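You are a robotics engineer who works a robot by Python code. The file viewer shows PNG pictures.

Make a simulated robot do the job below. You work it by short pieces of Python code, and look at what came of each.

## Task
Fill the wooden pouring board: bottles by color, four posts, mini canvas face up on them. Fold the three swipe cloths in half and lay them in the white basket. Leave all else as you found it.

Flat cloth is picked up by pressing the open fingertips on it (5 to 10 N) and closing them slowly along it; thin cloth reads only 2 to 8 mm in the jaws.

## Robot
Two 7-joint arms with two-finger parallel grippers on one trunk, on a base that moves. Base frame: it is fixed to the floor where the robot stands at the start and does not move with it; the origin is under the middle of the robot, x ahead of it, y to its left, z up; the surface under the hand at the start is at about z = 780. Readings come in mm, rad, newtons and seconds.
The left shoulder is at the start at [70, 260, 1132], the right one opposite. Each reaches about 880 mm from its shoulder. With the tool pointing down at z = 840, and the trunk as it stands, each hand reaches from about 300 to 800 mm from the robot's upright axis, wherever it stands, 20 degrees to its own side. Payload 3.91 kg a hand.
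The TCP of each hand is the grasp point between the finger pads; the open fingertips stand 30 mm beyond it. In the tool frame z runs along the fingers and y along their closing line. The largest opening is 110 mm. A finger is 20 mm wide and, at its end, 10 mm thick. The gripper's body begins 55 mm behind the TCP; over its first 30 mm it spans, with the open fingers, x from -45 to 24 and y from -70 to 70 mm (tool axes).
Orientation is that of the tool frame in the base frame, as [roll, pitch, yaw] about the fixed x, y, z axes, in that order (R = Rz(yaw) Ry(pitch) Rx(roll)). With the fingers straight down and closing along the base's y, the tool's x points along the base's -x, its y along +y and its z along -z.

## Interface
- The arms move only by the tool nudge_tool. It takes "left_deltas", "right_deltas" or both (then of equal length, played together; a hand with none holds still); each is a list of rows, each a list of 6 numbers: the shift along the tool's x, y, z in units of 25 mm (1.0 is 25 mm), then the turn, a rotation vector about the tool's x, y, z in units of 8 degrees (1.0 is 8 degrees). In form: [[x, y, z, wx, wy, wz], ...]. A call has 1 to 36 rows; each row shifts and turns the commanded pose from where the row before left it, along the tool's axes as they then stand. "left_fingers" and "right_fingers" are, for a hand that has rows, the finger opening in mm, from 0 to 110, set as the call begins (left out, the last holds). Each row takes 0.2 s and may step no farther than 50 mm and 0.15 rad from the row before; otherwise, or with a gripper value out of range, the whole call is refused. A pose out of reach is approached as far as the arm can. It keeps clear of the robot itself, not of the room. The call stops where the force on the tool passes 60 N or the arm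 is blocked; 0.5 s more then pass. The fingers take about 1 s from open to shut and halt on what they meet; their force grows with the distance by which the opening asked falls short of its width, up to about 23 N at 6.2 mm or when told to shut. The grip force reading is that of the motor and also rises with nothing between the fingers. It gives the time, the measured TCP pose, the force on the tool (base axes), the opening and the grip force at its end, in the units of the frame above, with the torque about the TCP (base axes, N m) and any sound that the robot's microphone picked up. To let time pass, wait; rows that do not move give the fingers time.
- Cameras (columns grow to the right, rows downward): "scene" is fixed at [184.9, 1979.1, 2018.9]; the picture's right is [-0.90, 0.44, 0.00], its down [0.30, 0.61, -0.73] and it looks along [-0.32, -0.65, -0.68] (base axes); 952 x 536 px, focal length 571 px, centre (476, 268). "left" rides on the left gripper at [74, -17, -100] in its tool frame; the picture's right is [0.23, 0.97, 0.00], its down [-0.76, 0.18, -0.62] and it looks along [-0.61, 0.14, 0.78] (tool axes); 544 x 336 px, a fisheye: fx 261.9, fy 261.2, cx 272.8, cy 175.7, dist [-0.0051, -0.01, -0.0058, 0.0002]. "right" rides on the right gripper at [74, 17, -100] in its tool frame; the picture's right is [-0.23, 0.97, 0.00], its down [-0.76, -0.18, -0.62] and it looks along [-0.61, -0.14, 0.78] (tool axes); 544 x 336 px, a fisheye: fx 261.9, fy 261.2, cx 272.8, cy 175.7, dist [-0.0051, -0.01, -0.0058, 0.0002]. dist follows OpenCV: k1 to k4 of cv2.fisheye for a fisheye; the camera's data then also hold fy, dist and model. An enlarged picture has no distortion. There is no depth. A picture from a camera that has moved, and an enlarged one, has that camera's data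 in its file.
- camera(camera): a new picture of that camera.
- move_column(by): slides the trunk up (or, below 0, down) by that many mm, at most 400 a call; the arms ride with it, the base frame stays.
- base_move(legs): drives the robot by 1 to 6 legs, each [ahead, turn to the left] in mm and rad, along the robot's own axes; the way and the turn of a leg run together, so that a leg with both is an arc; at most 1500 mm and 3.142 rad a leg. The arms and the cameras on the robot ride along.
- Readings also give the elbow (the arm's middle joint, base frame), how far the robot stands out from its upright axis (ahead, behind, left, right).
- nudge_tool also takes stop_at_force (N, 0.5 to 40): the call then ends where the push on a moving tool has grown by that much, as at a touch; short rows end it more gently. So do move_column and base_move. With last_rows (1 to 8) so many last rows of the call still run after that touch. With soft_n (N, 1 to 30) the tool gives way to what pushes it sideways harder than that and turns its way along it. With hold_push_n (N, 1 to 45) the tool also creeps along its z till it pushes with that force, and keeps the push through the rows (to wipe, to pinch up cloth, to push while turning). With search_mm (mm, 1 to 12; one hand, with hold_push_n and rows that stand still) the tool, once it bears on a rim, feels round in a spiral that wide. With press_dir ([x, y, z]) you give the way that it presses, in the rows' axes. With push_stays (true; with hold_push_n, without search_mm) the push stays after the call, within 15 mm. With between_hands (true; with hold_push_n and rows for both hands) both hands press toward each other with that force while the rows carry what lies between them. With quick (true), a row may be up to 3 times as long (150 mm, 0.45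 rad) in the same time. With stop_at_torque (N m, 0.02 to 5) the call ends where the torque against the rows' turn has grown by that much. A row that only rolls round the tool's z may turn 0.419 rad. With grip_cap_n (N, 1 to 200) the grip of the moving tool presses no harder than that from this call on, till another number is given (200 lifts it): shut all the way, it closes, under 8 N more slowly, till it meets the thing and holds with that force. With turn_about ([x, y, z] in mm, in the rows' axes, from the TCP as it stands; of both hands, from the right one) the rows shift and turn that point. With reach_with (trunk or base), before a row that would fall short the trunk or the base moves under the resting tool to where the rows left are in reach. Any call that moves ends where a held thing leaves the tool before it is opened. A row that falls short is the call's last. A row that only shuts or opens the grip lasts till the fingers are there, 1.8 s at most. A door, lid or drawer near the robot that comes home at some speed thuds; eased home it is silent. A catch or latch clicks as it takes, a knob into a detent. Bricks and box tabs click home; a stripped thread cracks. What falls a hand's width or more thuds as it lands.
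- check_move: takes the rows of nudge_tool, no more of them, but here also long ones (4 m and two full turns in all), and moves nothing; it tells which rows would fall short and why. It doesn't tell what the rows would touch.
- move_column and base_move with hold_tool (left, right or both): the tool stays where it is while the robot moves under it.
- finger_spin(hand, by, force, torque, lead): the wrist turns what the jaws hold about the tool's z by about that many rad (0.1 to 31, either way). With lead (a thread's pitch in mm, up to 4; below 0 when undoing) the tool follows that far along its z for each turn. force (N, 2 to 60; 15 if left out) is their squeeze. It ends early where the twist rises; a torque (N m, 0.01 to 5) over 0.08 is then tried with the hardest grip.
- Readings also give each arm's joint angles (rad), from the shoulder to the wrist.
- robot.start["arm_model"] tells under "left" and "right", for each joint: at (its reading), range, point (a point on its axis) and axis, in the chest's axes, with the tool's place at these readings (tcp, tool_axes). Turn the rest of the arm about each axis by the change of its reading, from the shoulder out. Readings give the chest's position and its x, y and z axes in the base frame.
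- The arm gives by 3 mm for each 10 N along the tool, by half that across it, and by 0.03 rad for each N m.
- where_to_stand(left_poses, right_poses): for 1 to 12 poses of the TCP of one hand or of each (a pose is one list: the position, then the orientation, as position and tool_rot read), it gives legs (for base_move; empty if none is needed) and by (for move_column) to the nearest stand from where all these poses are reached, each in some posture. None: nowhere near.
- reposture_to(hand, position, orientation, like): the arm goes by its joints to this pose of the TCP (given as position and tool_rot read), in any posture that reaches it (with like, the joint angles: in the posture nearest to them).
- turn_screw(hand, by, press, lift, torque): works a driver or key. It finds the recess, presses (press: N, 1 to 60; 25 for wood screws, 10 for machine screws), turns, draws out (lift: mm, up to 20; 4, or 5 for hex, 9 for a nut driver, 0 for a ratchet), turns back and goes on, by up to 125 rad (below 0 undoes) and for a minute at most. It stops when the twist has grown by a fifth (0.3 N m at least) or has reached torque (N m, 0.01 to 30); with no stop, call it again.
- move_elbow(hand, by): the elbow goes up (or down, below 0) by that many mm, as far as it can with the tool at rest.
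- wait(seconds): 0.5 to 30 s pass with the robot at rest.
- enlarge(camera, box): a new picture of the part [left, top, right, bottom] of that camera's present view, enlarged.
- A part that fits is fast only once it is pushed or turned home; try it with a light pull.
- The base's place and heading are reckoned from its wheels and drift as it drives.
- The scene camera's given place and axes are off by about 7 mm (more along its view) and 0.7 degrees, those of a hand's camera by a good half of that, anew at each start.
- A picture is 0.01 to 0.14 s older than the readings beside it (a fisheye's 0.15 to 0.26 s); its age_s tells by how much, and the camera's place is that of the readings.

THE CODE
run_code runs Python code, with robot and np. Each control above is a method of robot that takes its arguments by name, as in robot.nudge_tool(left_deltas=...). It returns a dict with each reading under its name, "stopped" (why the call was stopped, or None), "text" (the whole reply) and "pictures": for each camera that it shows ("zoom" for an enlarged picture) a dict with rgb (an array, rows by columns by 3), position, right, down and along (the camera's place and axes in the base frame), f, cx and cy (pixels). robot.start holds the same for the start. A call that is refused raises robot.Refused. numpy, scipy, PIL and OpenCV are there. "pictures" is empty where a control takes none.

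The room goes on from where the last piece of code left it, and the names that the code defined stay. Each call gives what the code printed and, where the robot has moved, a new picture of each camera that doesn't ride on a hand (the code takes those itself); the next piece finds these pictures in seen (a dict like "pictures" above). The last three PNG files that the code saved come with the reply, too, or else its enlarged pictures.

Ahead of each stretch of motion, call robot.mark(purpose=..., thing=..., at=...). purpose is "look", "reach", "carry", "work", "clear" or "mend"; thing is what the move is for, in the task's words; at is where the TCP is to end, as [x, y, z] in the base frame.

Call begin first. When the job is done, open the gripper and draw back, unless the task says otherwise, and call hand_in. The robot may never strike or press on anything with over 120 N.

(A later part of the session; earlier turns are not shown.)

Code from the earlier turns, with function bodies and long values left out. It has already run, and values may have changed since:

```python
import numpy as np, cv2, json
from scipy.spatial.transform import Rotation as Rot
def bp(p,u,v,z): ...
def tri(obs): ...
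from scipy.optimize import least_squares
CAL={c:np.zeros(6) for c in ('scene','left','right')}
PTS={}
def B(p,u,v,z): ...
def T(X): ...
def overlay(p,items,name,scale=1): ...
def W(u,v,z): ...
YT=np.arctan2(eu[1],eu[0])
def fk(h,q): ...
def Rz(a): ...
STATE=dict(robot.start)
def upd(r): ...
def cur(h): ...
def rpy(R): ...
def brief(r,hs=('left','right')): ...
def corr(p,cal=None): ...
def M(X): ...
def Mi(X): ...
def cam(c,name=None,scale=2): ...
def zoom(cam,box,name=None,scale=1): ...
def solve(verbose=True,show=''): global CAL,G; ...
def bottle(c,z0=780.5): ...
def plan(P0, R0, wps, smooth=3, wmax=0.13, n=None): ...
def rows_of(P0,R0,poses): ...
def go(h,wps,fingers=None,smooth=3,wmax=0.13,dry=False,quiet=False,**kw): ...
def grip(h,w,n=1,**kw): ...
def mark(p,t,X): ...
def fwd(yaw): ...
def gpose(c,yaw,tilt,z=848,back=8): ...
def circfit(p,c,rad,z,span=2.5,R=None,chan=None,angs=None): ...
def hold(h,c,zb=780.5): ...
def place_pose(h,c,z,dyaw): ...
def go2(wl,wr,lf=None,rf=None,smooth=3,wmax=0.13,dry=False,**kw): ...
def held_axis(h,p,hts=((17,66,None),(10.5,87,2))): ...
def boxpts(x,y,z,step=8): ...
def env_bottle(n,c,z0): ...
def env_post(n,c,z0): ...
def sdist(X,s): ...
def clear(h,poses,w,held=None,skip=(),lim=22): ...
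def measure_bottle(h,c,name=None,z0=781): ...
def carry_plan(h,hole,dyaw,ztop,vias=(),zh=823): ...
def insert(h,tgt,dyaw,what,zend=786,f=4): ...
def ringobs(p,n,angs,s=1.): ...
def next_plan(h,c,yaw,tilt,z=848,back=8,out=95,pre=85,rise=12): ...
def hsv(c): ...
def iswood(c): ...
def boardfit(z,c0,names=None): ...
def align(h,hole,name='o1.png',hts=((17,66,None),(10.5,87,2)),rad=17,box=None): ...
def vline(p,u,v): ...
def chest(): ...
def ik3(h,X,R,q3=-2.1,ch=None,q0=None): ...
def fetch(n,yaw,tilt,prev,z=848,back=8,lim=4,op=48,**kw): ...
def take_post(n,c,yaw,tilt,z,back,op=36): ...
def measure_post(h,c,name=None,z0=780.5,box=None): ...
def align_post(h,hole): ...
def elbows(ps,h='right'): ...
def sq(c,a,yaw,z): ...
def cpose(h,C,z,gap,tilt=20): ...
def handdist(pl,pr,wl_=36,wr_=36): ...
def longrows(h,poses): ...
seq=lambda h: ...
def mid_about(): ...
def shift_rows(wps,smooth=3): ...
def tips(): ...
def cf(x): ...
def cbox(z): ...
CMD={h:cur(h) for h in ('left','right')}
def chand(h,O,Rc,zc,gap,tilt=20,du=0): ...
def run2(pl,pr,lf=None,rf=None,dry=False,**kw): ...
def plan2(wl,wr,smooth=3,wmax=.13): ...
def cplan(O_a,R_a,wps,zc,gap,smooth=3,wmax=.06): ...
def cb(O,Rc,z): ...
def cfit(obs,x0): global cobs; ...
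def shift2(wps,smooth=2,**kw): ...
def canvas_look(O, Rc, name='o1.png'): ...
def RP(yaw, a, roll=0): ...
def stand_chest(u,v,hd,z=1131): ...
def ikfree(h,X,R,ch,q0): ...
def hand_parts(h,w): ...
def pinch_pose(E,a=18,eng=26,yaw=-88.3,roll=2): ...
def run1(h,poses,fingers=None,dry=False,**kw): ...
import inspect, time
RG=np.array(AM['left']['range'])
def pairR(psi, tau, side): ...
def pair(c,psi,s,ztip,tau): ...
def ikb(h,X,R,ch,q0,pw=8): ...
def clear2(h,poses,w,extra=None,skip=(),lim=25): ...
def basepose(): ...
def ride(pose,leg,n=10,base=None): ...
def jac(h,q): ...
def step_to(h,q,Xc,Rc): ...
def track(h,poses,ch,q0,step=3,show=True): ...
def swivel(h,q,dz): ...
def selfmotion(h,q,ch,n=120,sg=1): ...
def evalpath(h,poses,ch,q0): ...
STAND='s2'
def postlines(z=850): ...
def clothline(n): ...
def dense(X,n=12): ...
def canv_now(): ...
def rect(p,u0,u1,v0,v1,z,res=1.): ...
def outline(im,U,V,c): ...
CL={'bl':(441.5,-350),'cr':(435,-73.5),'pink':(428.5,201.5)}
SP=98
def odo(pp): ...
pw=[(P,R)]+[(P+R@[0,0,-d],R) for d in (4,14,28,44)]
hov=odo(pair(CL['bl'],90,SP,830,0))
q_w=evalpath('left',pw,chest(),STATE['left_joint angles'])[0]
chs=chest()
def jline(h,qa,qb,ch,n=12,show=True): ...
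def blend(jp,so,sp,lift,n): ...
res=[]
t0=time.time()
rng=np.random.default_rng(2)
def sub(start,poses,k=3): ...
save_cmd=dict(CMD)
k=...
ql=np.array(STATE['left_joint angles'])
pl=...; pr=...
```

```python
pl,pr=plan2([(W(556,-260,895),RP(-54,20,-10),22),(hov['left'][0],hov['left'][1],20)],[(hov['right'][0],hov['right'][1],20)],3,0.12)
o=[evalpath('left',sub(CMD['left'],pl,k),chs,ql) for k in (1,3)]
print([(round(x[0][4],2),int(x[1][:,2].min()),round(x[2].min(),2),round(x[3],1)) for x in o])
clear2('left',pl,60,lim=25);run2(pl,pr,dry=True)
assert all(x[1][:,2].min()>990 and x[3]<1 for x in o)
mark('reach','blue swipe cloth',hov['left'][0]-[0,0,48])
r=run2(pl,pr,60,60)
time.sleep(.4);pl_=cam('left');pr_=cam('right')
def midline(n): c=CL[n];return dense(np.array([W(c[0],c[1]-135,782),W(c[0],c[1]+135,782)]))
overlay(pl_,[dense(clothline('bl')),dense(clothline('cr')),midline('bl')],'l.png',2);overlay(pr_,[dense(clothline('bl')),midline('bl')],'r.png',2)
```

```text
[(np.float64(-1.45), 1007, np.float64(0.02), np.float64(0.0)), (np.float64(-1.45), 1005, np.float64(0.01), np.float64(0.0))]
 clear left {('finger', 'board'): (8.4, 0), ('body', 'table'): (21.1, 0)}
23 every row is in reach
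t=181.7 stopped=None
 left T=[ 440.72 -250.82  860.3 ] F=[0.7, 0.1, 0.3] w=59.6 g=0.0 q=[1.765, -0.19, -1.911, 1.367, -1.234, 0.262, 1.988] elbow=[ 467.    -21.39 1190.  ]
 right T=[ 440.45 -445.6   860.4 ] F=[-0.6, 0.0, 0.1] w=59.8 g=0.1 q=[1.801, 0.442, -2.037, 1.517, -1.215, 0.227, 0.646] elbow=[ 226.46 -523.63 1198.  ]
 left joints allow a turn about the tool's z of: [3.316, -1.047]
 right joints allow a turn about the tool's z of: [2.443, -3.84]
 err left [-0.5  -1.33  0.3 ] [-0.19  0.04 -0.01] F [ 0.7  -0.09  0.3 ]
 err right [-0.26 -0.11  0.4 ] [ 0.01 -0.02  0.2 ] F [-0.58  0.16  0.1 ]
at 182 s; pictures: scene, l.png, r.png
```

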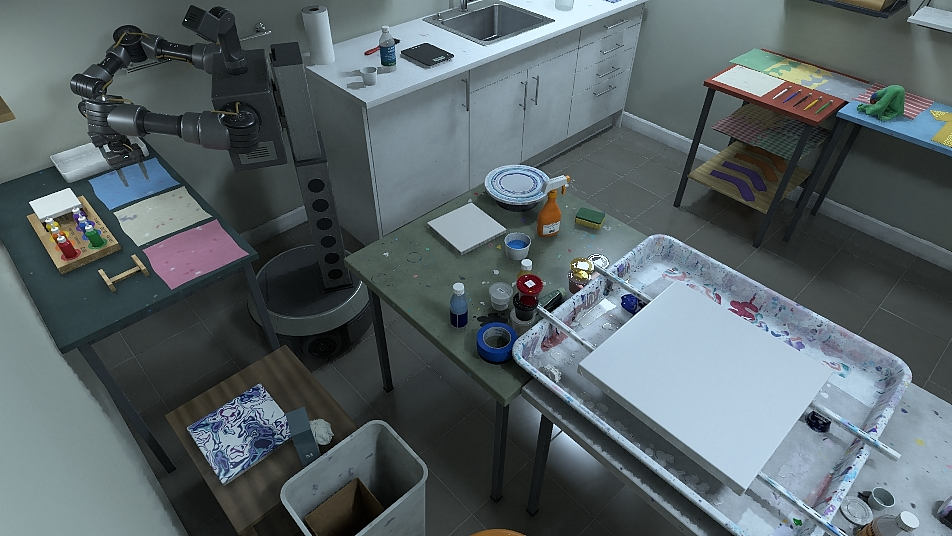

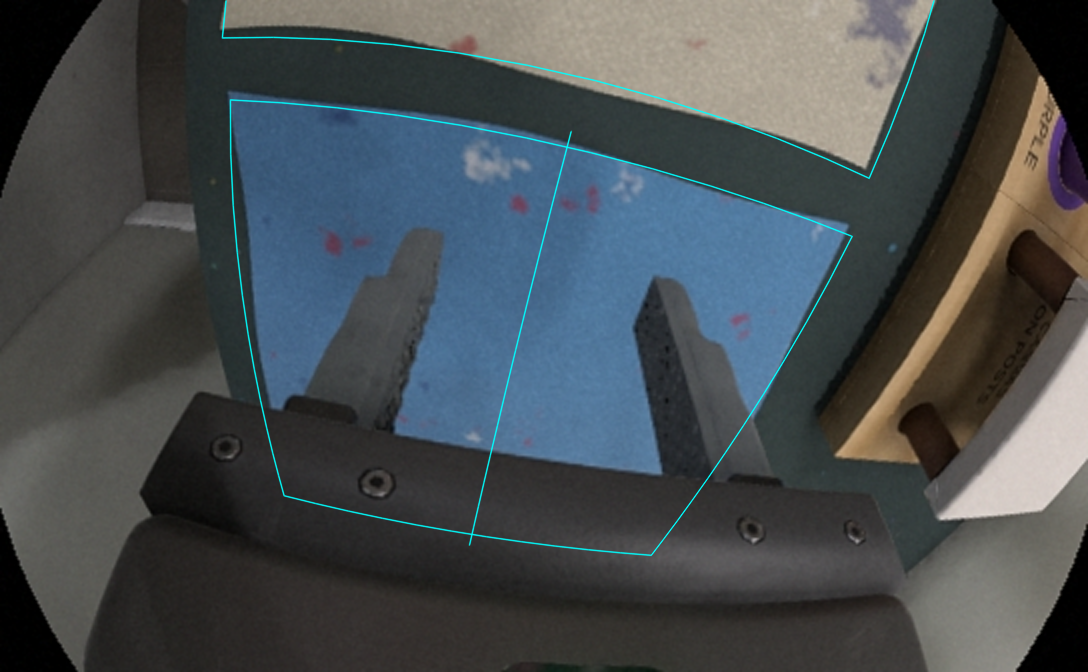

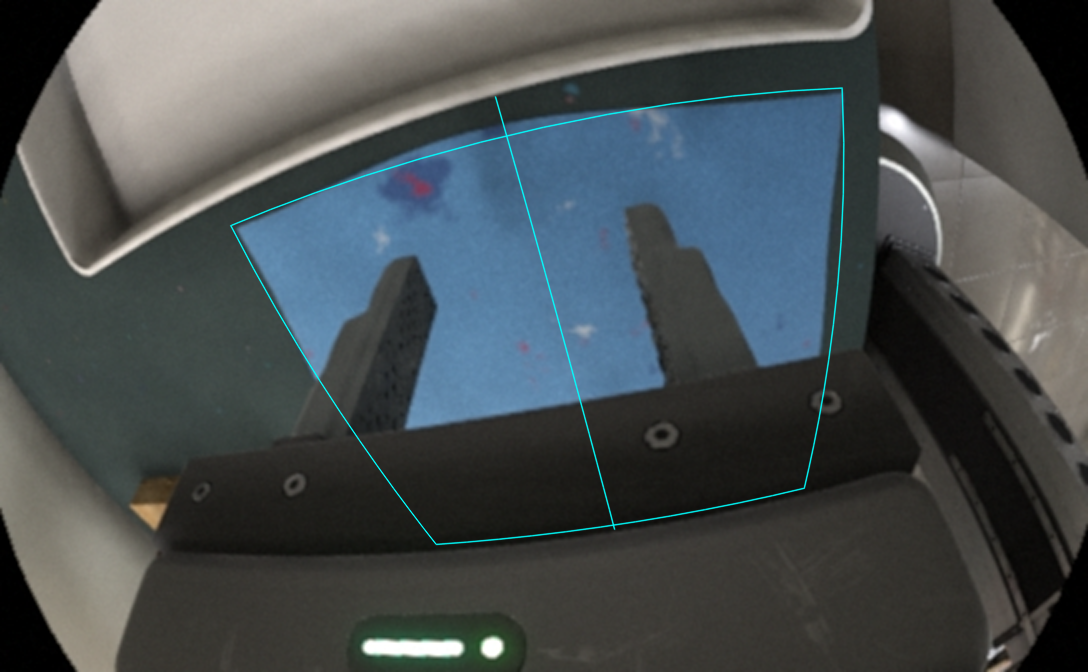

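```python
def standfit(obs):
    def f(x):
        cal=dict(CAL);cal[STAND]=x;r=[]
        for p,n,u,v in obs:
            X=PTS[n] if isinstance(n,str) else n;r+=list(bp(corr(p,cal),u,v,X[2])[:2]-X[:2])
        return np.r_[r,(x[2]-CAL[STAND][2])*2]
    s=least_squares(f,CAL[STAND]);print('stand',s.x,'res',s.fun.round(1));return s.x
h2=lambda a:(a+.5)/2-.5
CAL['s2']=standfit([(pl_,'t_blC',h2(229),h2(92)),(pl_,'t_blD',h2(848),h2(224)),(pl_,'t_crB',h2(221),h2(29)),(pl_,'t_crA',h2(866),h2(169)),(pr_,'t_blA',h2(236),h2(228)),(pr_,'t_blB',h2(842),h2(94))])
def odo(pp):
    Rs=Rz(-np.radians(CAL[STAND][2]));return {h:(M(P),Rs@R) for h,(P,R) in pp.items()}
src=inspect.getsource(clear2).replace('+M(P))','+Mi(P))');exec(src)
def pairpath(keys,mm=20,wmax=.11,smooth=3):
    # keys: (cu,cv,psi,half span,tip z,tau[,mm per row]) ; both hands move as one rigid pair
    K=np.array([k[:6] for k in keys],float);c=[]
    for a,b,k in zip(K[:-1],K[1:],keys[1:]):
        A,Bq=pair(a[:2],*a[2:]),pair(b[:2],*b[2:]);m=k[6] if len(k)>6 else mm
        c.append(max(max(np.linalg.norm(A[h][0]-Bq[h][0]) for h in A)/m,np.radians(np.hypot(a[2]-b[2],a[5]-b[5]))/wmax,1e-3))
    cum=np.r_[0,np.cumsum(c)];N=int(np.ceil(cum[-1]-1e-6))
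    at=lambda t:np.array([np.interp(min(max(t,0),N)*cum[-1]/N,cum,K[:,j]) for j in range(6)])
    S=[np.mean([at(k-j) for j in range(smooth)],0) for k in range(1,N+smooth)];PP=[odo(pair(s[:2],*s[2:])) for s in S]
    return [p['left'] for p in PP],[p['right'] for p in PP]
c=CL['bl'];legB=[85,-0.49]
pl,pr=pairpath([(*c,90,SP,781,0),(*c,90,SP,850,0),(455,-365,60,SP,950,8)])
qL=track('left',pl,chest(),STATE['left_joint angles'],0);qR=track('right',pr,chest(),STATE['right_joint angles'],0)
def holdtrack(h,pose,leg,q,z=1130,n=14):
    b,hd=basepose();q=np.array(q,float);E=[];Q=[];er=[]
    for f in np.linspace(0,1,n+1):
        a=leg[1]*f;nb=b+leg[0]*f*np.sinc(a/2/np.pi)*np.array([np.cos(hd+a/2),np.sin(hd+a/2),0])+[0,0,z];A=Rz(hd+a)
        q,e=step_to(h,q,A.T@(pose[0]-nb),A.T@pose[1]);E.append(T(fk(h,q)[2][3]@A.T+nb));Q.append(q);er.append(e)
    E=np.array(E);Q=np.array(Q);mg=np.minimum(Q-RG[:,0],RG[:,1]-Q).min(0)
    print('   hold',h,q,'elbow',E[-1].round(),'min',E.min(0).round(),'j%d %.2f'%(mg.argmin()+1,mg.min()),'err %.1f'%max(er));return q,(nb,A)
qL,chB=holdtrack('left',pl[-1],legB,qL);qR,_=holdtrack('right',pr[-1],legB,qR);print(T(chB[0]))
pl,pr=pairpath([(455,-365,60,SP,950,8),(477,-560,0,SP,950,28),(477,-640,0,SP,930,35),(477,-640,0,SP,885,35),(477,-552,0,SP,792,25)])
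track('left',pl,chB,qL,4);track('right',pr,chB,qR,4);clear2('left',pl,10,lim=35);clear2('right',pr,10,lim=35)
```

```text
stand [ 2.37 -1.11 -0.27] res [ 1.4  0.6 -2.8  0.2  1.1  0.9 -0.9 -0.7 -0.4 -1.3  1.5  0.2 -0.2]
   left end [ 2.03 -0.22 -1.98  1.22 -1.2   0.45  1.37] elbow [ 435.  -19. 1279.] min [ 435.  -28. 1161.] max [ 466.  -19. 1279.] margin j2 0.18 err 0.0
   right end [ 2.01  0.59 -1.89  1.82 -1.38  0.2   1.31] elbow [ 167. -550. 1264.] min [ 167. -550. 1170.] max [ 233. -523. 1264.] margin j5 0.08 err 0.0
   hold left [ 2.1   0.47 -1.87  2.23 -1.32  0.23  2.11] elbow [ 627.  -92. 1300.] min [ 437.  -92. 1279.] j5 0.15 err 0.0
   hold right [ 1.98  0.   -1.79  1.59 -1.3   0.27  1.21] elbow [ 149. -516. 1274.] min [ 149. -550. 1264.] j5 0.08 err 0.0
[  75.5   -42.55 1130.  ]
   0 [ 2.1   0.47 -1.87  2.21 -1.32  0.22  2.07] 0.0 elbow [ 626.  -94. 1300.]
   4 [ 2.07  0.42 -1.91  2.   -1.29  0.12  1.66] 0.0 elbow [ 619. -115. 1291.]
   8 [ 2.02  0.37 -1.94  1.76 -1.17  0.06  1.2 ] 0.0 elbow [ 613. -136. 1277.]
   12 [ 1.95  0.3  -1.97  1.47 -0.99  0.11  0.75] 0.0 elbow [ 603. -162. 1257.]
   16 [ 1.87  0.18 -2.    1.15 -0.82  0.21  0.47] 0.0 elbow [ 579. -203. 1227.]
   20 [ 1.75  0.09 -2.03  0.95 -0.7   0.2   0.41] 0.0 elbow [ 558. -233. 1183.]
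   24 [ 1.69  0.15 -2.06  1.09 -0.71  0.12  0.43] 0.0 elbow [ 579. -219. 1162.]
   28 [ 1.66  0.2  -2.08  1.19 -0.73  0.08  0.44] 0.0 elbow [ 593. -207. 1147.]
   left end [ 1.66  0.2  -2.08  1.19 -0.73  0.08  0.44] elbow [ 593. -207. 1147.] min [ 558. -233. 1147.] max [ 626.  -94. 1300.] margin j5 0.15 err 0.0
   0 [ 1.98  0.01 -1.79  1.6  -1.3   0.26  1.23] 0.0 elbow [ 147. -518. 1274.]
   4 [ 1.97  0.07 -1.79  1.67 -1.33  0.14  1.5 ] 0.0 elbow [ 129. -534. 1273.]
   8 [ 1.98  0.07 -1.81  1.69 -1.39  0.05  1.79] 0.0 elbow [ 129. -534. 1273.]
   12 [ 1.99  0.   -1.88  1.61 -1.45  0.03  2.05] 0.0 elbow [ 148. -516. 1275.]
   16 [ 1.98 -0.06 -2.02  1.46 -1.44  0.    2.11] 0.0 elbow [ 165. -504. 1269.]
   20 [ 1.9  -0.05 -2.12  1.38 -1.37 -0.11  2.05] 0.0 elbow [ 169. -515. 1235.]
   24 [ 1.8  -0.08 -2.1   1.42 -1.34 -0.13  2.14] 0.0 elbow [ 181. -515. 1198.]
   28 [ 1.72 -0.1  -2.09  1.44 -1.31 -0.14  2.2 ] 0.0 elbow [ 190. -512. 1170.]
   right end [ 1.72 -0.1  -2.09  1.44 -1.31 -0.14  2.2 ] elbow [ 190. -512. 1170.] min [ 126. -536. 1170.] max [ 190. -501. 1278.] margin j5 0.01 err 0.0
 clear left {('finger', 'sidewall'): (25.1, 20), ('finger', 'table'): (4.7, 28), ('finger', 'basket'): (10.0, 28), ('body', 'basket'): (30.9, 28)}
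 clear right {('finger', 'sidewall'): (25.1, 20), ('finger', 'table'): (4.7, 28), ('finger', 'basket'): (10.0, 28), ('body', 'basket'): (30.9, 28)}
at 182 s; pictures: none, as the robot has not moved
```

```python
c=CL['bl'];t=odo(pair(c,90,SP,785.5,0))
pl,pr=plan2([(t['left'][0]+[0,0,12],t['left'][1],16),(t['left'][0],t['left'][1],8)],[(t['right'][0]+[0,0,12],t['right'][1],16),(t['right'][0],t['right'][1],8)],2)
mark('reach','blue swipe cloth',t['left'][0]-[0,0,4])
r=run2(pl,pr)
Z=[[0]*6]
r=upd(robot.nudge_tool(left_deltas=Z*5,right_deltas=Z*5,hold_push_n=7));brief(r)
print(r['text'])
time.sleep(.4);pl_=cam('left','l.png');pr_=cam('right','r.png')
```

```text
t=183.0 stopped=None
 left T=[ 439.96 -252.48  815.3 ] F=[0.4, -0.2, -0.2] w=59.6 g=0.0 q=[1.677, -0.209, -1.955, 1.319, -1.199, 0.201, 1.972] elbow=[ 466.11  -28.41 1158.  ]
 right T=[ 440.84 -447.57  815.3 ] F=[-0.4, -0.2, 0.3] w=59.8 g=0.1 q=[1.716, 0.433, -2.053, 1.475, -1.162, 0.171, 0.621] elbow=[ 232.77 -523.29 1167.  ]
 left joints allow a turn about the tool's z of: [2.967, -1.047]
 right joints allow a turn about the tool's z of: [2.443, -3.84]
 err left [ 0.14 -1.06 -0.2 ] [-0.13  0.06  0.09] F [ 0.33 -0.3  -0.2 ]
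 err right [ 0.09 -0.16 -0.2 ] [ 0.12  0.01 -0.22] F [-0.44 -0.09  0.3 ]
t=184.3 stopped=None
 left T=[ 439.62 -252.18  811.  ] F=[1.2, 0.1, 6.4] w=59.6 g=0.1 q=[1.667, -0.211, -1.96, 1.312, -1.196, 0.194, 1.969] elbow=[ 465.84  -29.37 1154.  ]
 right T=[ 440.96 -447.5   811.1 ] F=[-0.7, -1.1, 9.4] w=59.8 g=0.0 q=[1.705, 0.429, -2.056, 1.466, -1.157, 0.164, 0.618] elbow=[ 234.97 -522.86 1164.  ]
 left_mean force: [0.38, 0.41, 4.56]
 right_mean force: [0.79, -0.93, 3.82]
 left joints allow a turn about the tool's z of: [2.967, -1.047]
 right joints allow a turn about the tool's z of: [2.443, -3.84]
clock: 184.3
left_position: [490.7, -126.8, 811.0]
left_tool_rot: [3.142, 0.002, 1.845]
left_force: [1.2, 0.1, 6.4]
left_mean force: [0.38, 0.41, 4.56]
left_wrist_torque: [-0.03, 0.06, -0.01]
left_gripper_width: 59.6
left_gripper_force: 0.1
left_joint angles: [1.667, -0.211, -1.96, 1.312, -1.196, 0.194, 1.969]
left_elbow: [457.0, 95.0, 1154.0]
right_position: [543.7, -314.8, 811.1]
right_tool_rot: [-3.14, -0.004, -1.3]
right_force: [-0.7, -1.1, 9.4]
right_mean force: [0.79, -0.93, 3.82]
right_wrist_torque: [-0.07, 0.11, 0.02]
right_gripper_width: 59.8
right_gripper_force: 0.0
right_joint angles: [1.705, 0.429, -2.056, 1.466, -1.157, 0.164, 0.618]
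right_elbow: [365.0, -442.0, 1164.0]
left joints allow a turn about the tool's z of: [2.967, -1.047]
right joints allow a turn about the tool's z of: [2.443, -3.84]
trunk travel left (down, up): [-640.0, 300.0]
robot x, y, heading: [6.6, 11.8, -0.156]
stands out: [640.0, 280.0, 330.0, 480.0]
chest position: [4.3, 11.1, 1130.4]
chest axes: [[0.9883, -0.1527, 0.001], [0.1527, 0.9883, -0.0001], [-0.001, 0.0003, 1.0]]
at 184 s; pictures: scene, l.png, r.png
```

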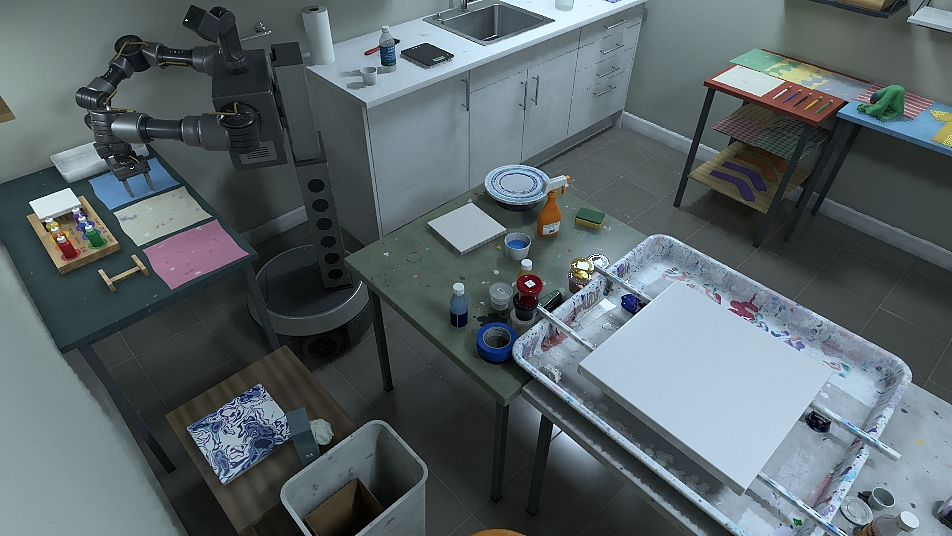

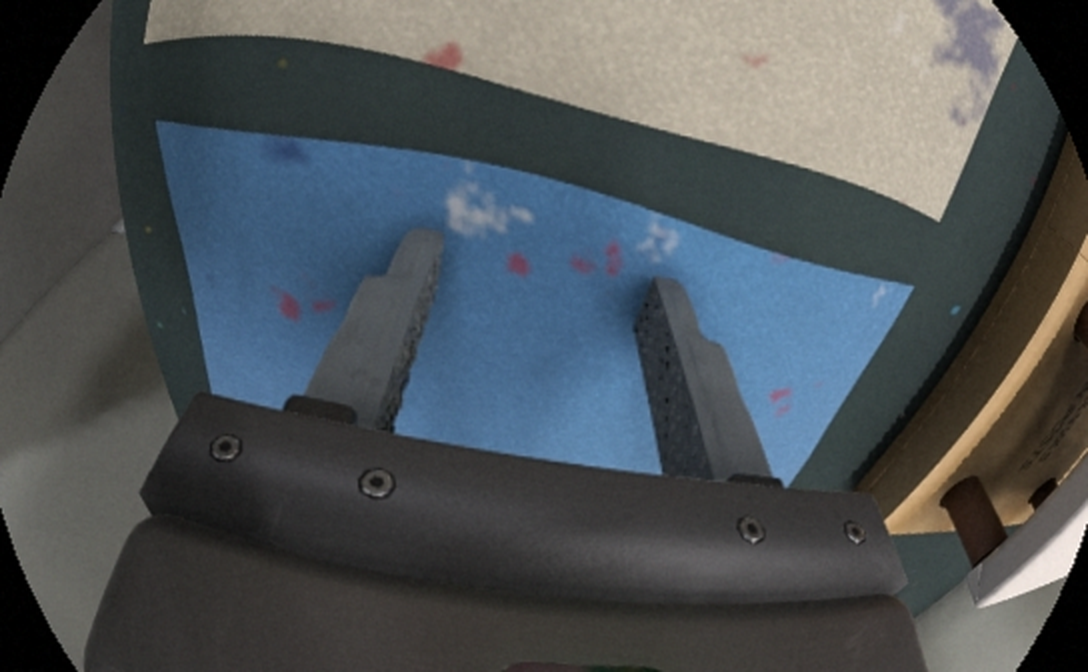

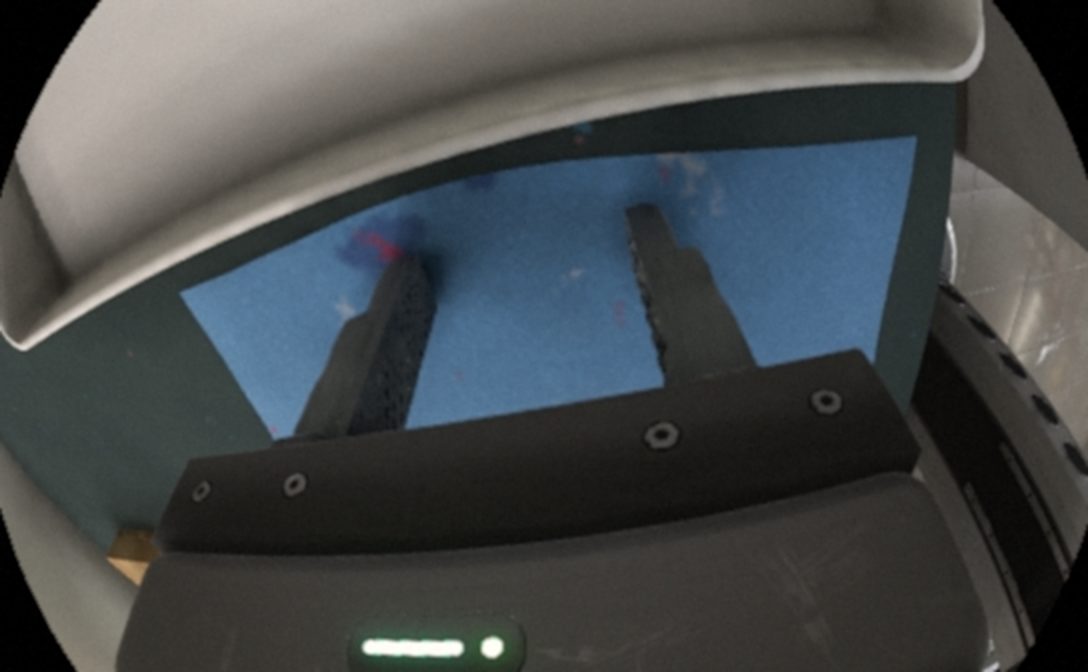

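```python
mark('work','blue swipe cloth',cur('left')[0])
r=upd(robot.nudge_tool(left_deltas=Z*6,right_deltas=Z*6,left_fingers=0,right_fingers=0,hold_push_n=7,grip_cap_n=7.5));brief(r)
time.sleep(.4);pl_=cam('left','l.png');pr_=cam('right','r.png');zs=zoom('scene',[70,130,210,235],'zs.png',1.3)
```

```text
t=190.6 stopped=None
 left T=[ 439.28 -252.29  811.  ] F=[0.4, 0.4, 7.2] w=2.7 g=7.3 q=[1.665, -0.211, -1.955, 1.312, -1.201, 0.188, 1.969] elbow=[ 465.84  -29.37 1153.  ]
 right T=[ 440.42 -446.84  811.2 ] F=[-0.9, -0.8, 5.9] w=2.7 g=7.4 q=[1.703, 0.433, -2.047, 1.466, -1.162, 0.164, 0.616] elbow=[ 233.74 -523.56 1163.  ]
 left_mean force: [1.0, 0.45, 6.9]
 right_mean force: [-1.92, -0.41, 7.01]
 left joints allow a turn about the tool's z of: [2.967, -1.047]
 right joints allow a turn about the tool's z of: [2.443, -3.84]
at 191 s; pictures: scene, l.png, r.png, zs.png
```

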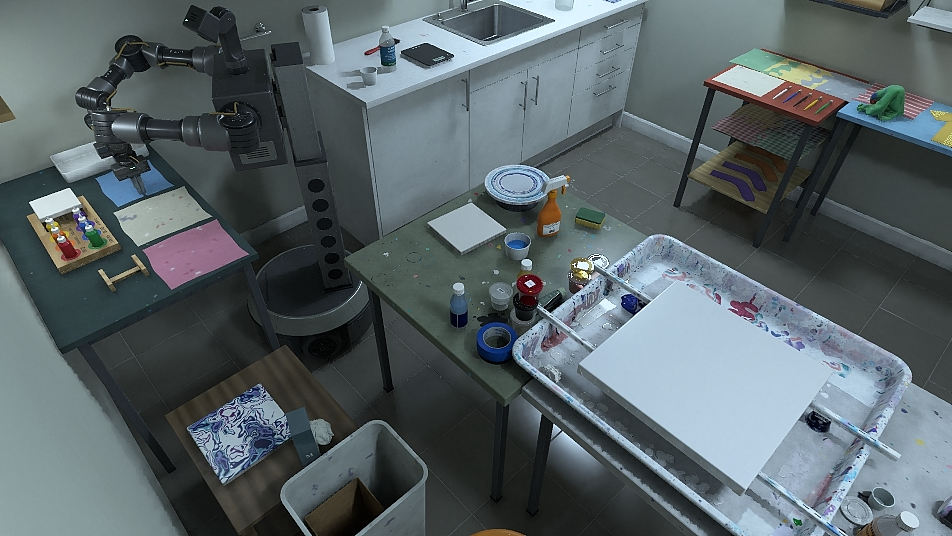

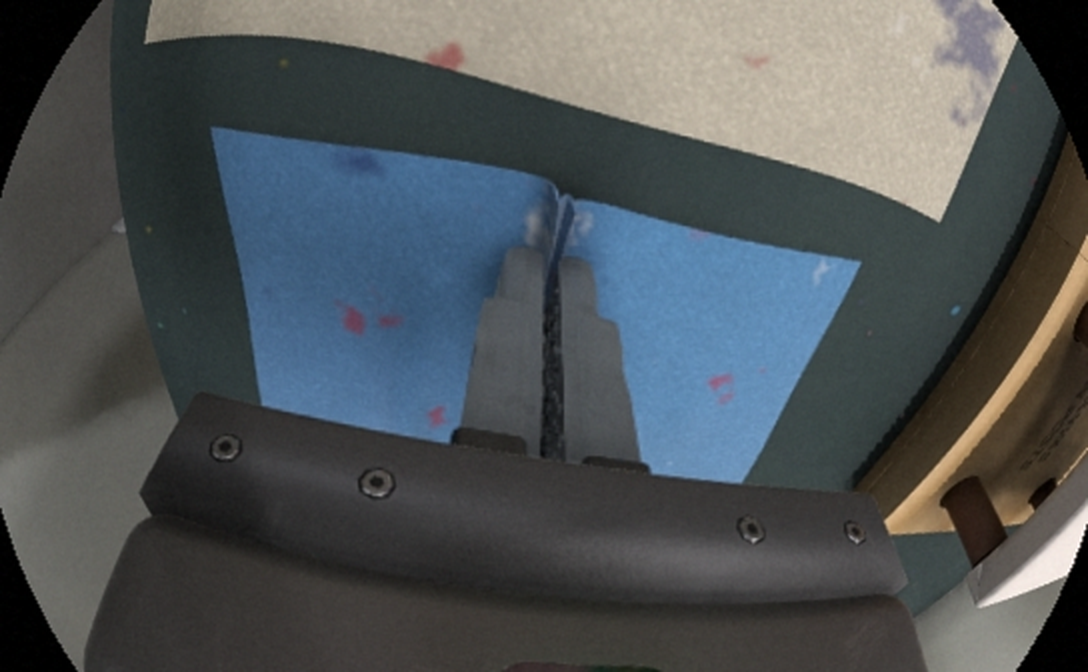

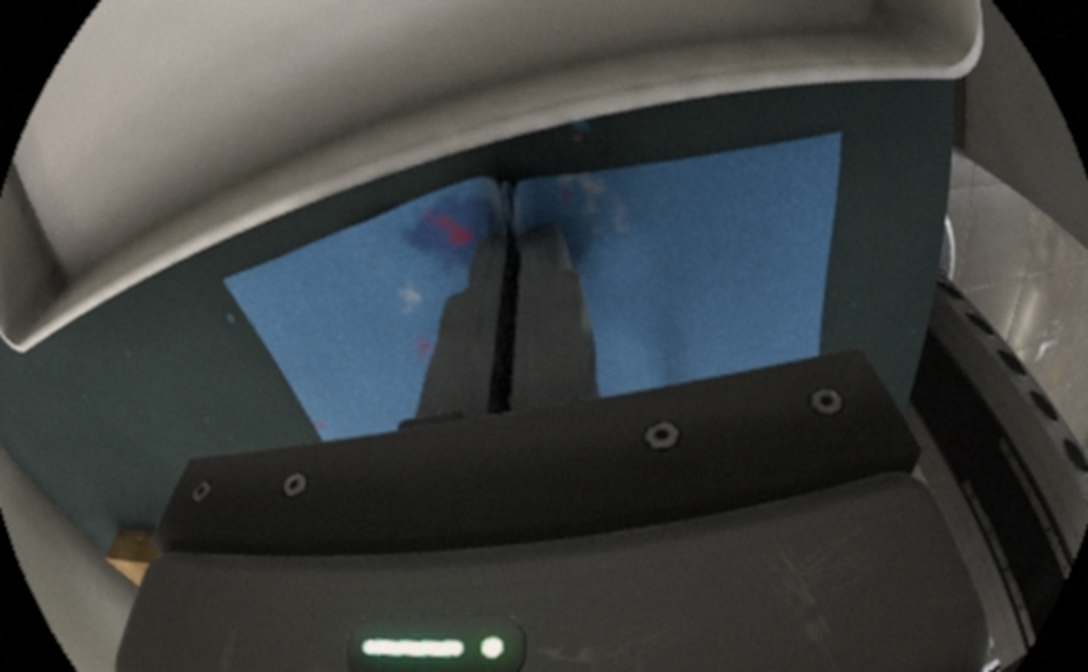

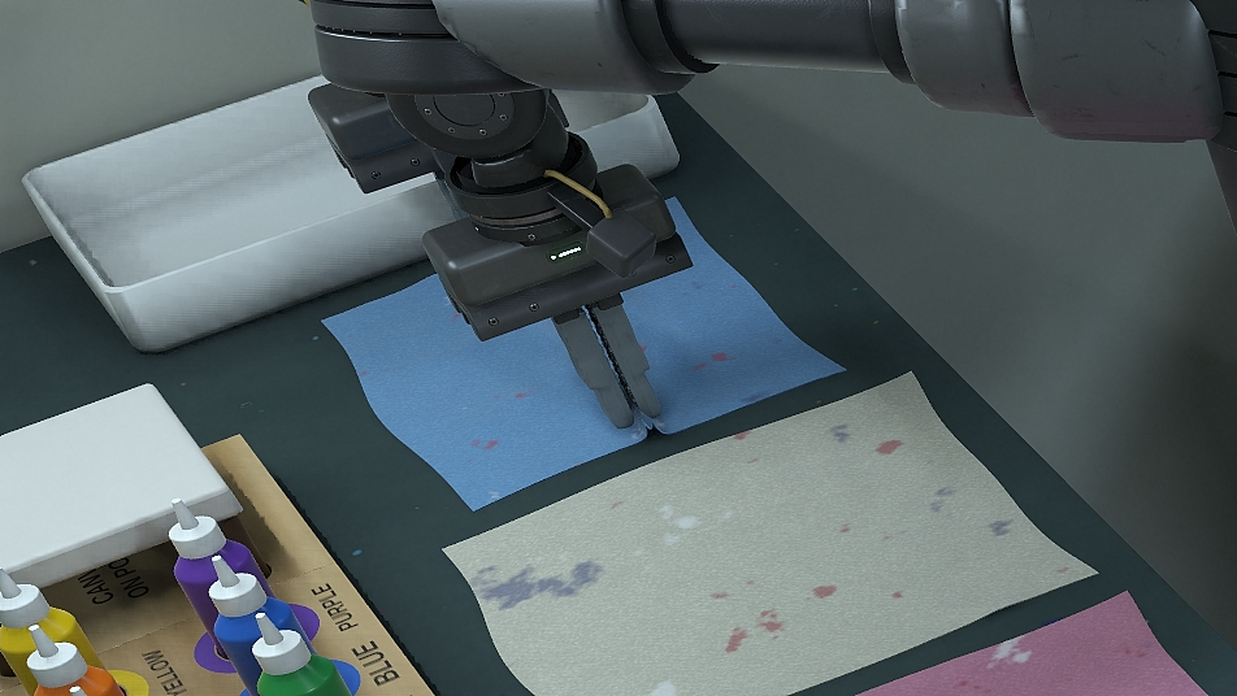

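```python
zl=zoom('left',[235,70,325,160],'zl.png',1.5);zr=zoom('right',[210,65,300,155],'zr.png',1.5);zs=zoom('scene',[125,180,160,205],'zs.png',1)
for p,pts in((pl_,((211,127),(861,262))),(pr_,((224,279),(841,132)))): print([T(B(p,h2(a),h2(b),782)).round(1) for a,b in pts])
```

```text
[array([ 337. , -220.6,  782. ]), array([ 535.5, -219. ,  782. ])]
[array([ 541.1, -469.8,  782. ]), array([ 343.1, -472. ,  782. ])]
at 191 s; pictures: zl.png, zr.png, zs.png
```

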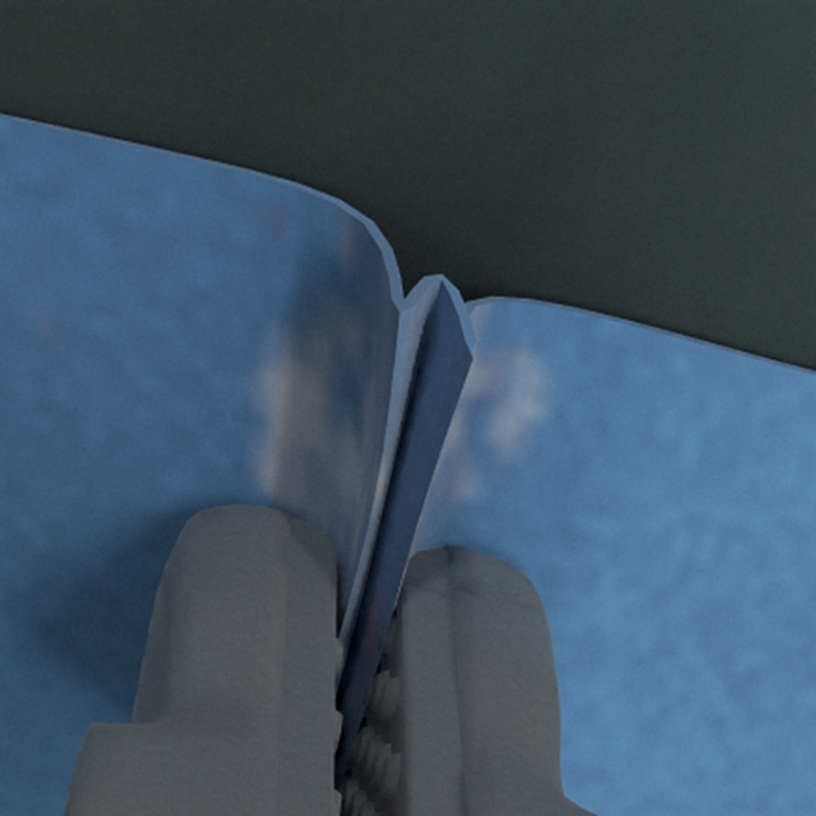

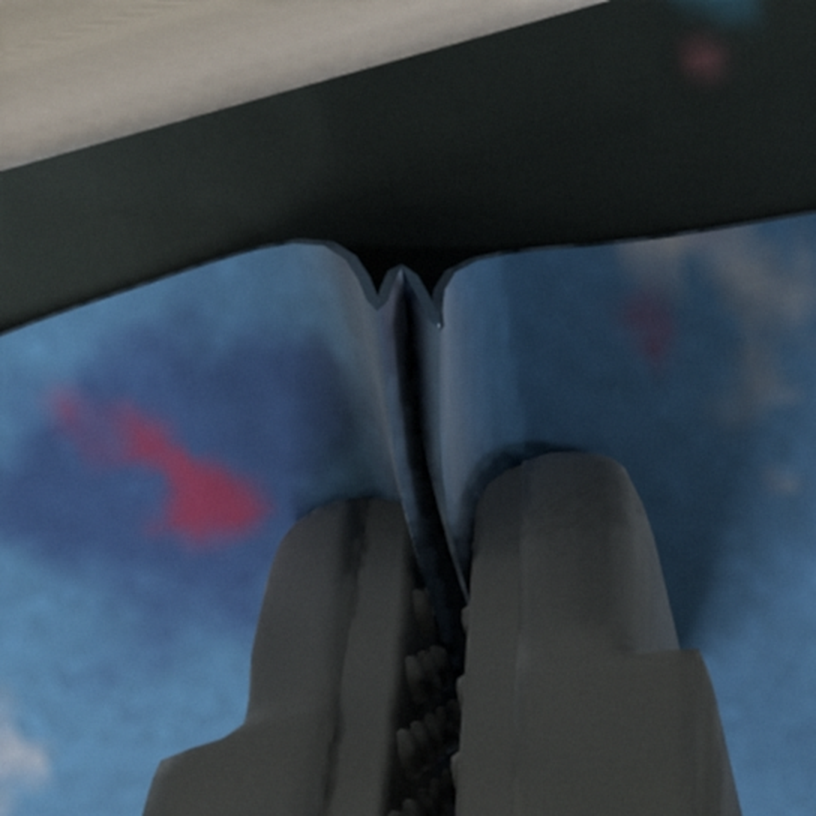

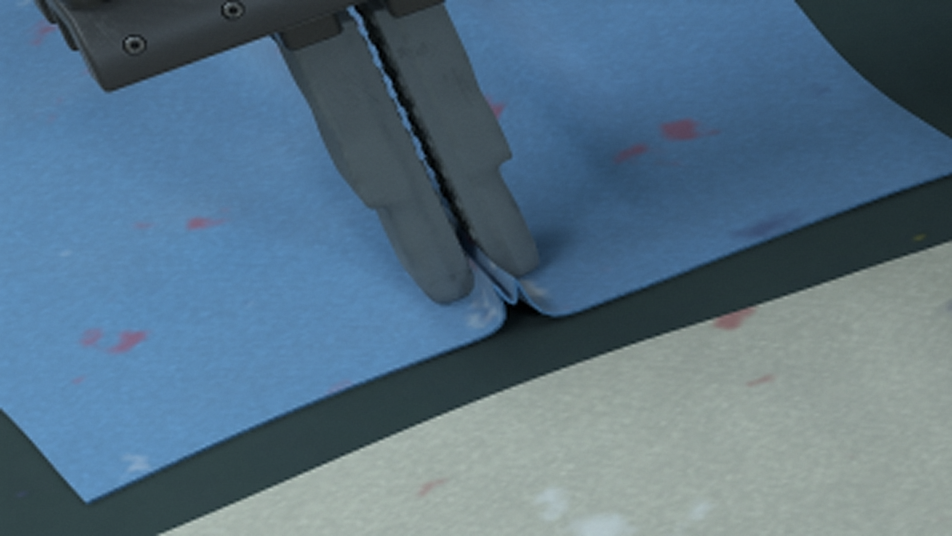

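```python
for h in CMD: CMD[h]=cur(h)
SH=96.5
pl,pr=pairpath([(*c,90,97.2,781,0),(*c,90,SH,800,0,10),(*c,88,SH,870,0,18),(452,-362,62,SH,945,6,18)])
pl=[CMD['left']]+pl;pr=[CMD['right']]+pr
run2(pl,pr,dry=True)
mark('work','blue swipe cloth',pl[-1][0])
r=run2(pl,pr,0,0,grip_cap_n=18)
time.sleep(.6);pl_=cam('left','l.png');pr_=cam('right','r.png');zs=zoom('scene',[60,100,200,205],'zs.png',1.3)
```

```text
14 every row is in reach
t=193.9 stopped=None
 left T=[ 492.93 -274.07  971.5 ] F=[-0.3, -0.3, -0.3] w=2.3 g=23.3 q=[2.028, -0.23, -2.016, 1.232, -1.169, 0.497, 1.424] elbow=[ 434.02  -20.64 1278.  ]
 right T=[ 403.23 -445.96  971.3 ] F=[-0.3, -0.2, 0.2] w=2.3 g=22.7 q=[2.1, 0.539, -2.079, 1.808, -1.223, 0.286, 1.283] elbow=[ 169.16 -535.9  1288.  ]
 left joints allow a turn about the tool's z of: [2.094, -1.745]
 right joints allow a turn about the tool's z of: [1.745, -4.363]
 err left [-0.04  0.42 -3.34] [-0.11  0.03 -0.04] F [-0.37 -0.21 -0.3 ]
 err right [ 0.06 -0.63 -3.54] [-0.07  0.2   0.28] F [-0.34 -0.11  0.2 ]
at 195 s; pictures: scene, l.png, r.png, zs.png
```

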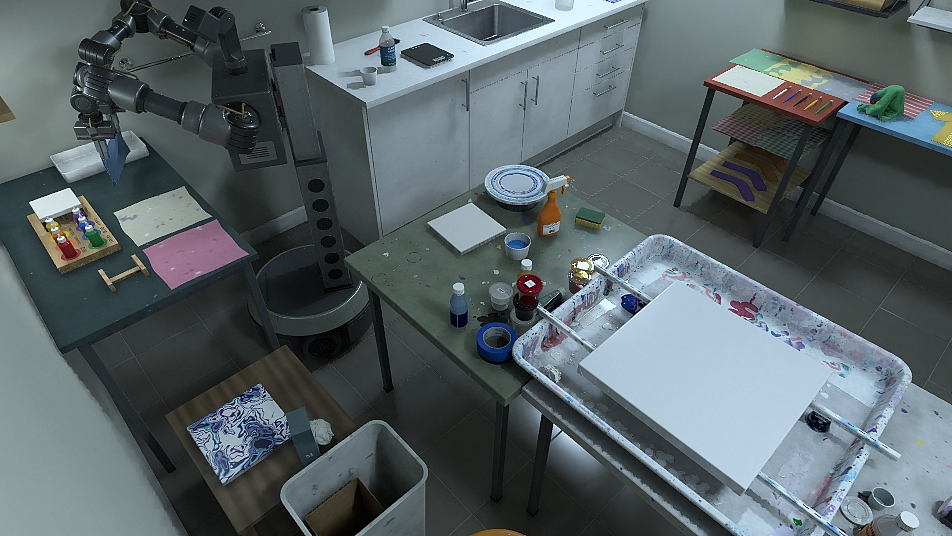

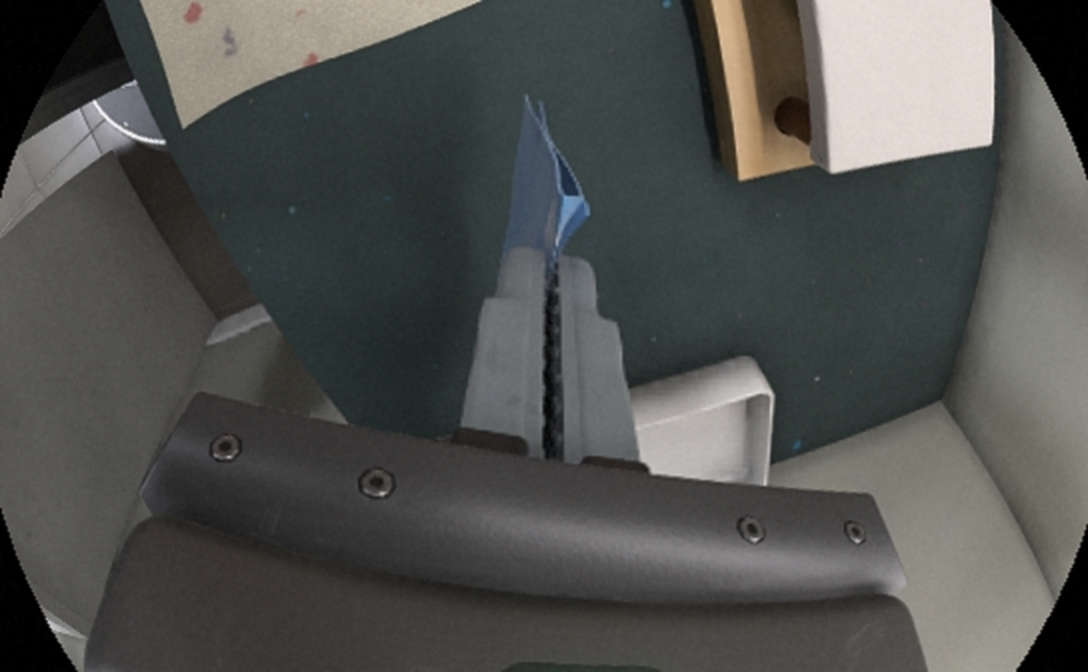

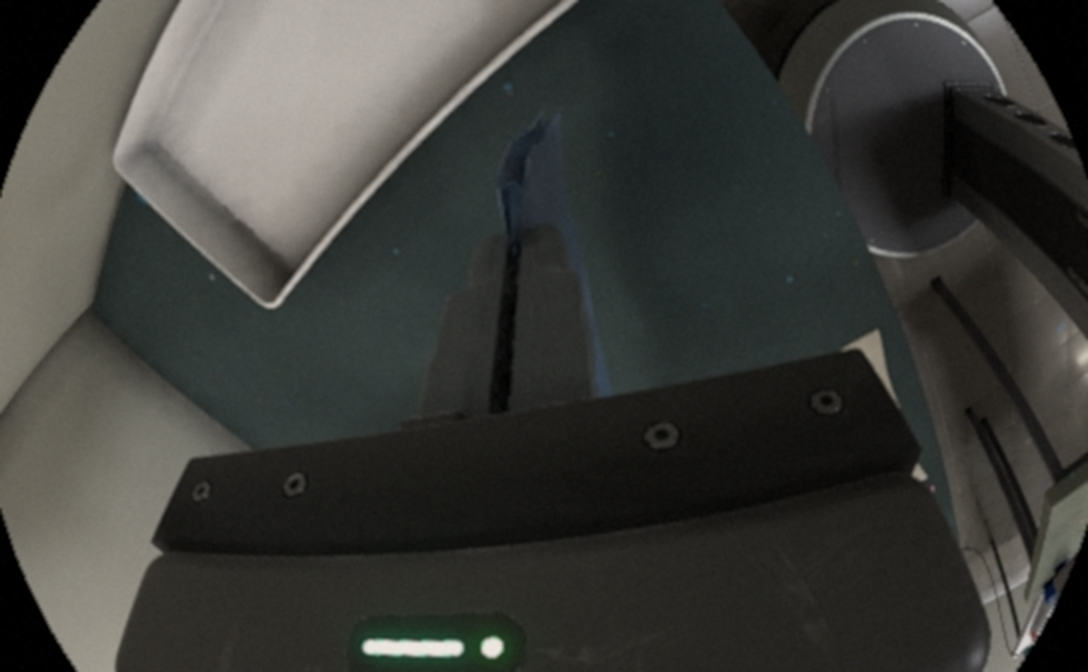

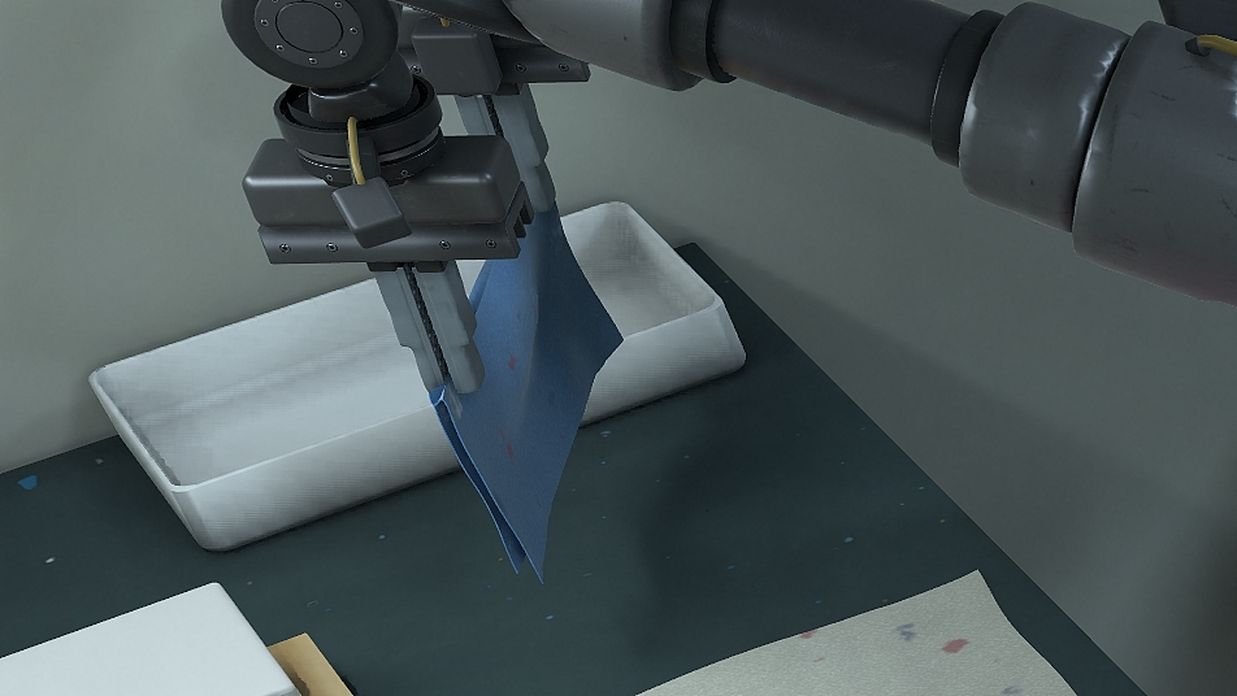

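```python
for a,b in (((527,95),(543,582)),((541,100),(517,573))):
    X,e=tri([(corr(pl_),h2(a[0]),h2(a[1])),(corr(zs),b[0]/1.3,b[1]/1.3)]);print(T(X).round(1),e)
for h in CMD: P,R=cur(h);print(h,T(Mi(P+R@[0,0,30])).round(1))
qL,chB=holdtrack('left',cur('left'),legB,STATE['left_joint angles']);qR,_=holdtrack('right',cur('right'),legB,STATE['right_joint angles'])
mark('carry','blue swipe cloth',cur('left')[0])
r=upd(robot.base_move(legs=[legB],hold_tool='both'));brief(r);b,hd=basepose();print(T(b),np.degrees(hd-YT))
CAL['s3']=CAL['s2'].copy();STAND='s3'
for h in CMD: CMD[h]=cur(h)
print('span',np.linalg.norm(CMD['left'][0]-CMD['right'][0]))
time.sleep(.5);pl_=cam('left');pr_=cam('right')
RIM=dense(np.array([W(u,v,825) for u,v in((327,-668),(628,-668),(628,-499),(327,-499),(327,-668))]))
overlay(pl_,[dense(clothline('cr')),RIM],'l.png',2);overlay(pr_,[RIM],'r.png',2)
```

```text
[ 506.  -244.9  838.6] [1.6, 1.6]
[ 513.1 -247.1  847.2] [0.5, 0.5]
left [ 497.2 -276.4  941.7]
right [ 406.6 -447.8  941.5]
   hold left [ 2.11  0.47 -1.91  2.23 -1.27  0.24  2.15] elbow [ 626.  -94. 1301.] min [ 435.  -94. 1278.] j2 0.17 err 0.0
   hold right [ 2.05 -0.04 -1.93  1.58 -1.15  0.38  1.2 ] elbow [ 154. -500. 1293.] min [ 154. -536. 1288.] j5 0.24 err 0.0
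t=199.8 stopped=None
 left T=[ 491.09 -278.13  971.7 ] F=[0.2, -0.7, -0.2] w=2.3 g=23.0 q=[2.105, 0.468, -1.906, 2.224, -1.276, 0.239, 2.14] elbow=[ 624.39  -97.79 1300.  ]
 right T=[ 399.72 -449.66  971.1 ] F=[-0.2, 0.5, 0.0] w=2.3 g=23.0 q=[2.04, -0.035, -1.929, 1.578, -1.152, 0.368, 1.201] elbow=[ 149.31 -502.45 1292.  ]
[ 73.31 -44.6    0.  ] -52.765270901956896
span 194.34971057349176
at 200 s; pictures: scene, l.png, r.png
```

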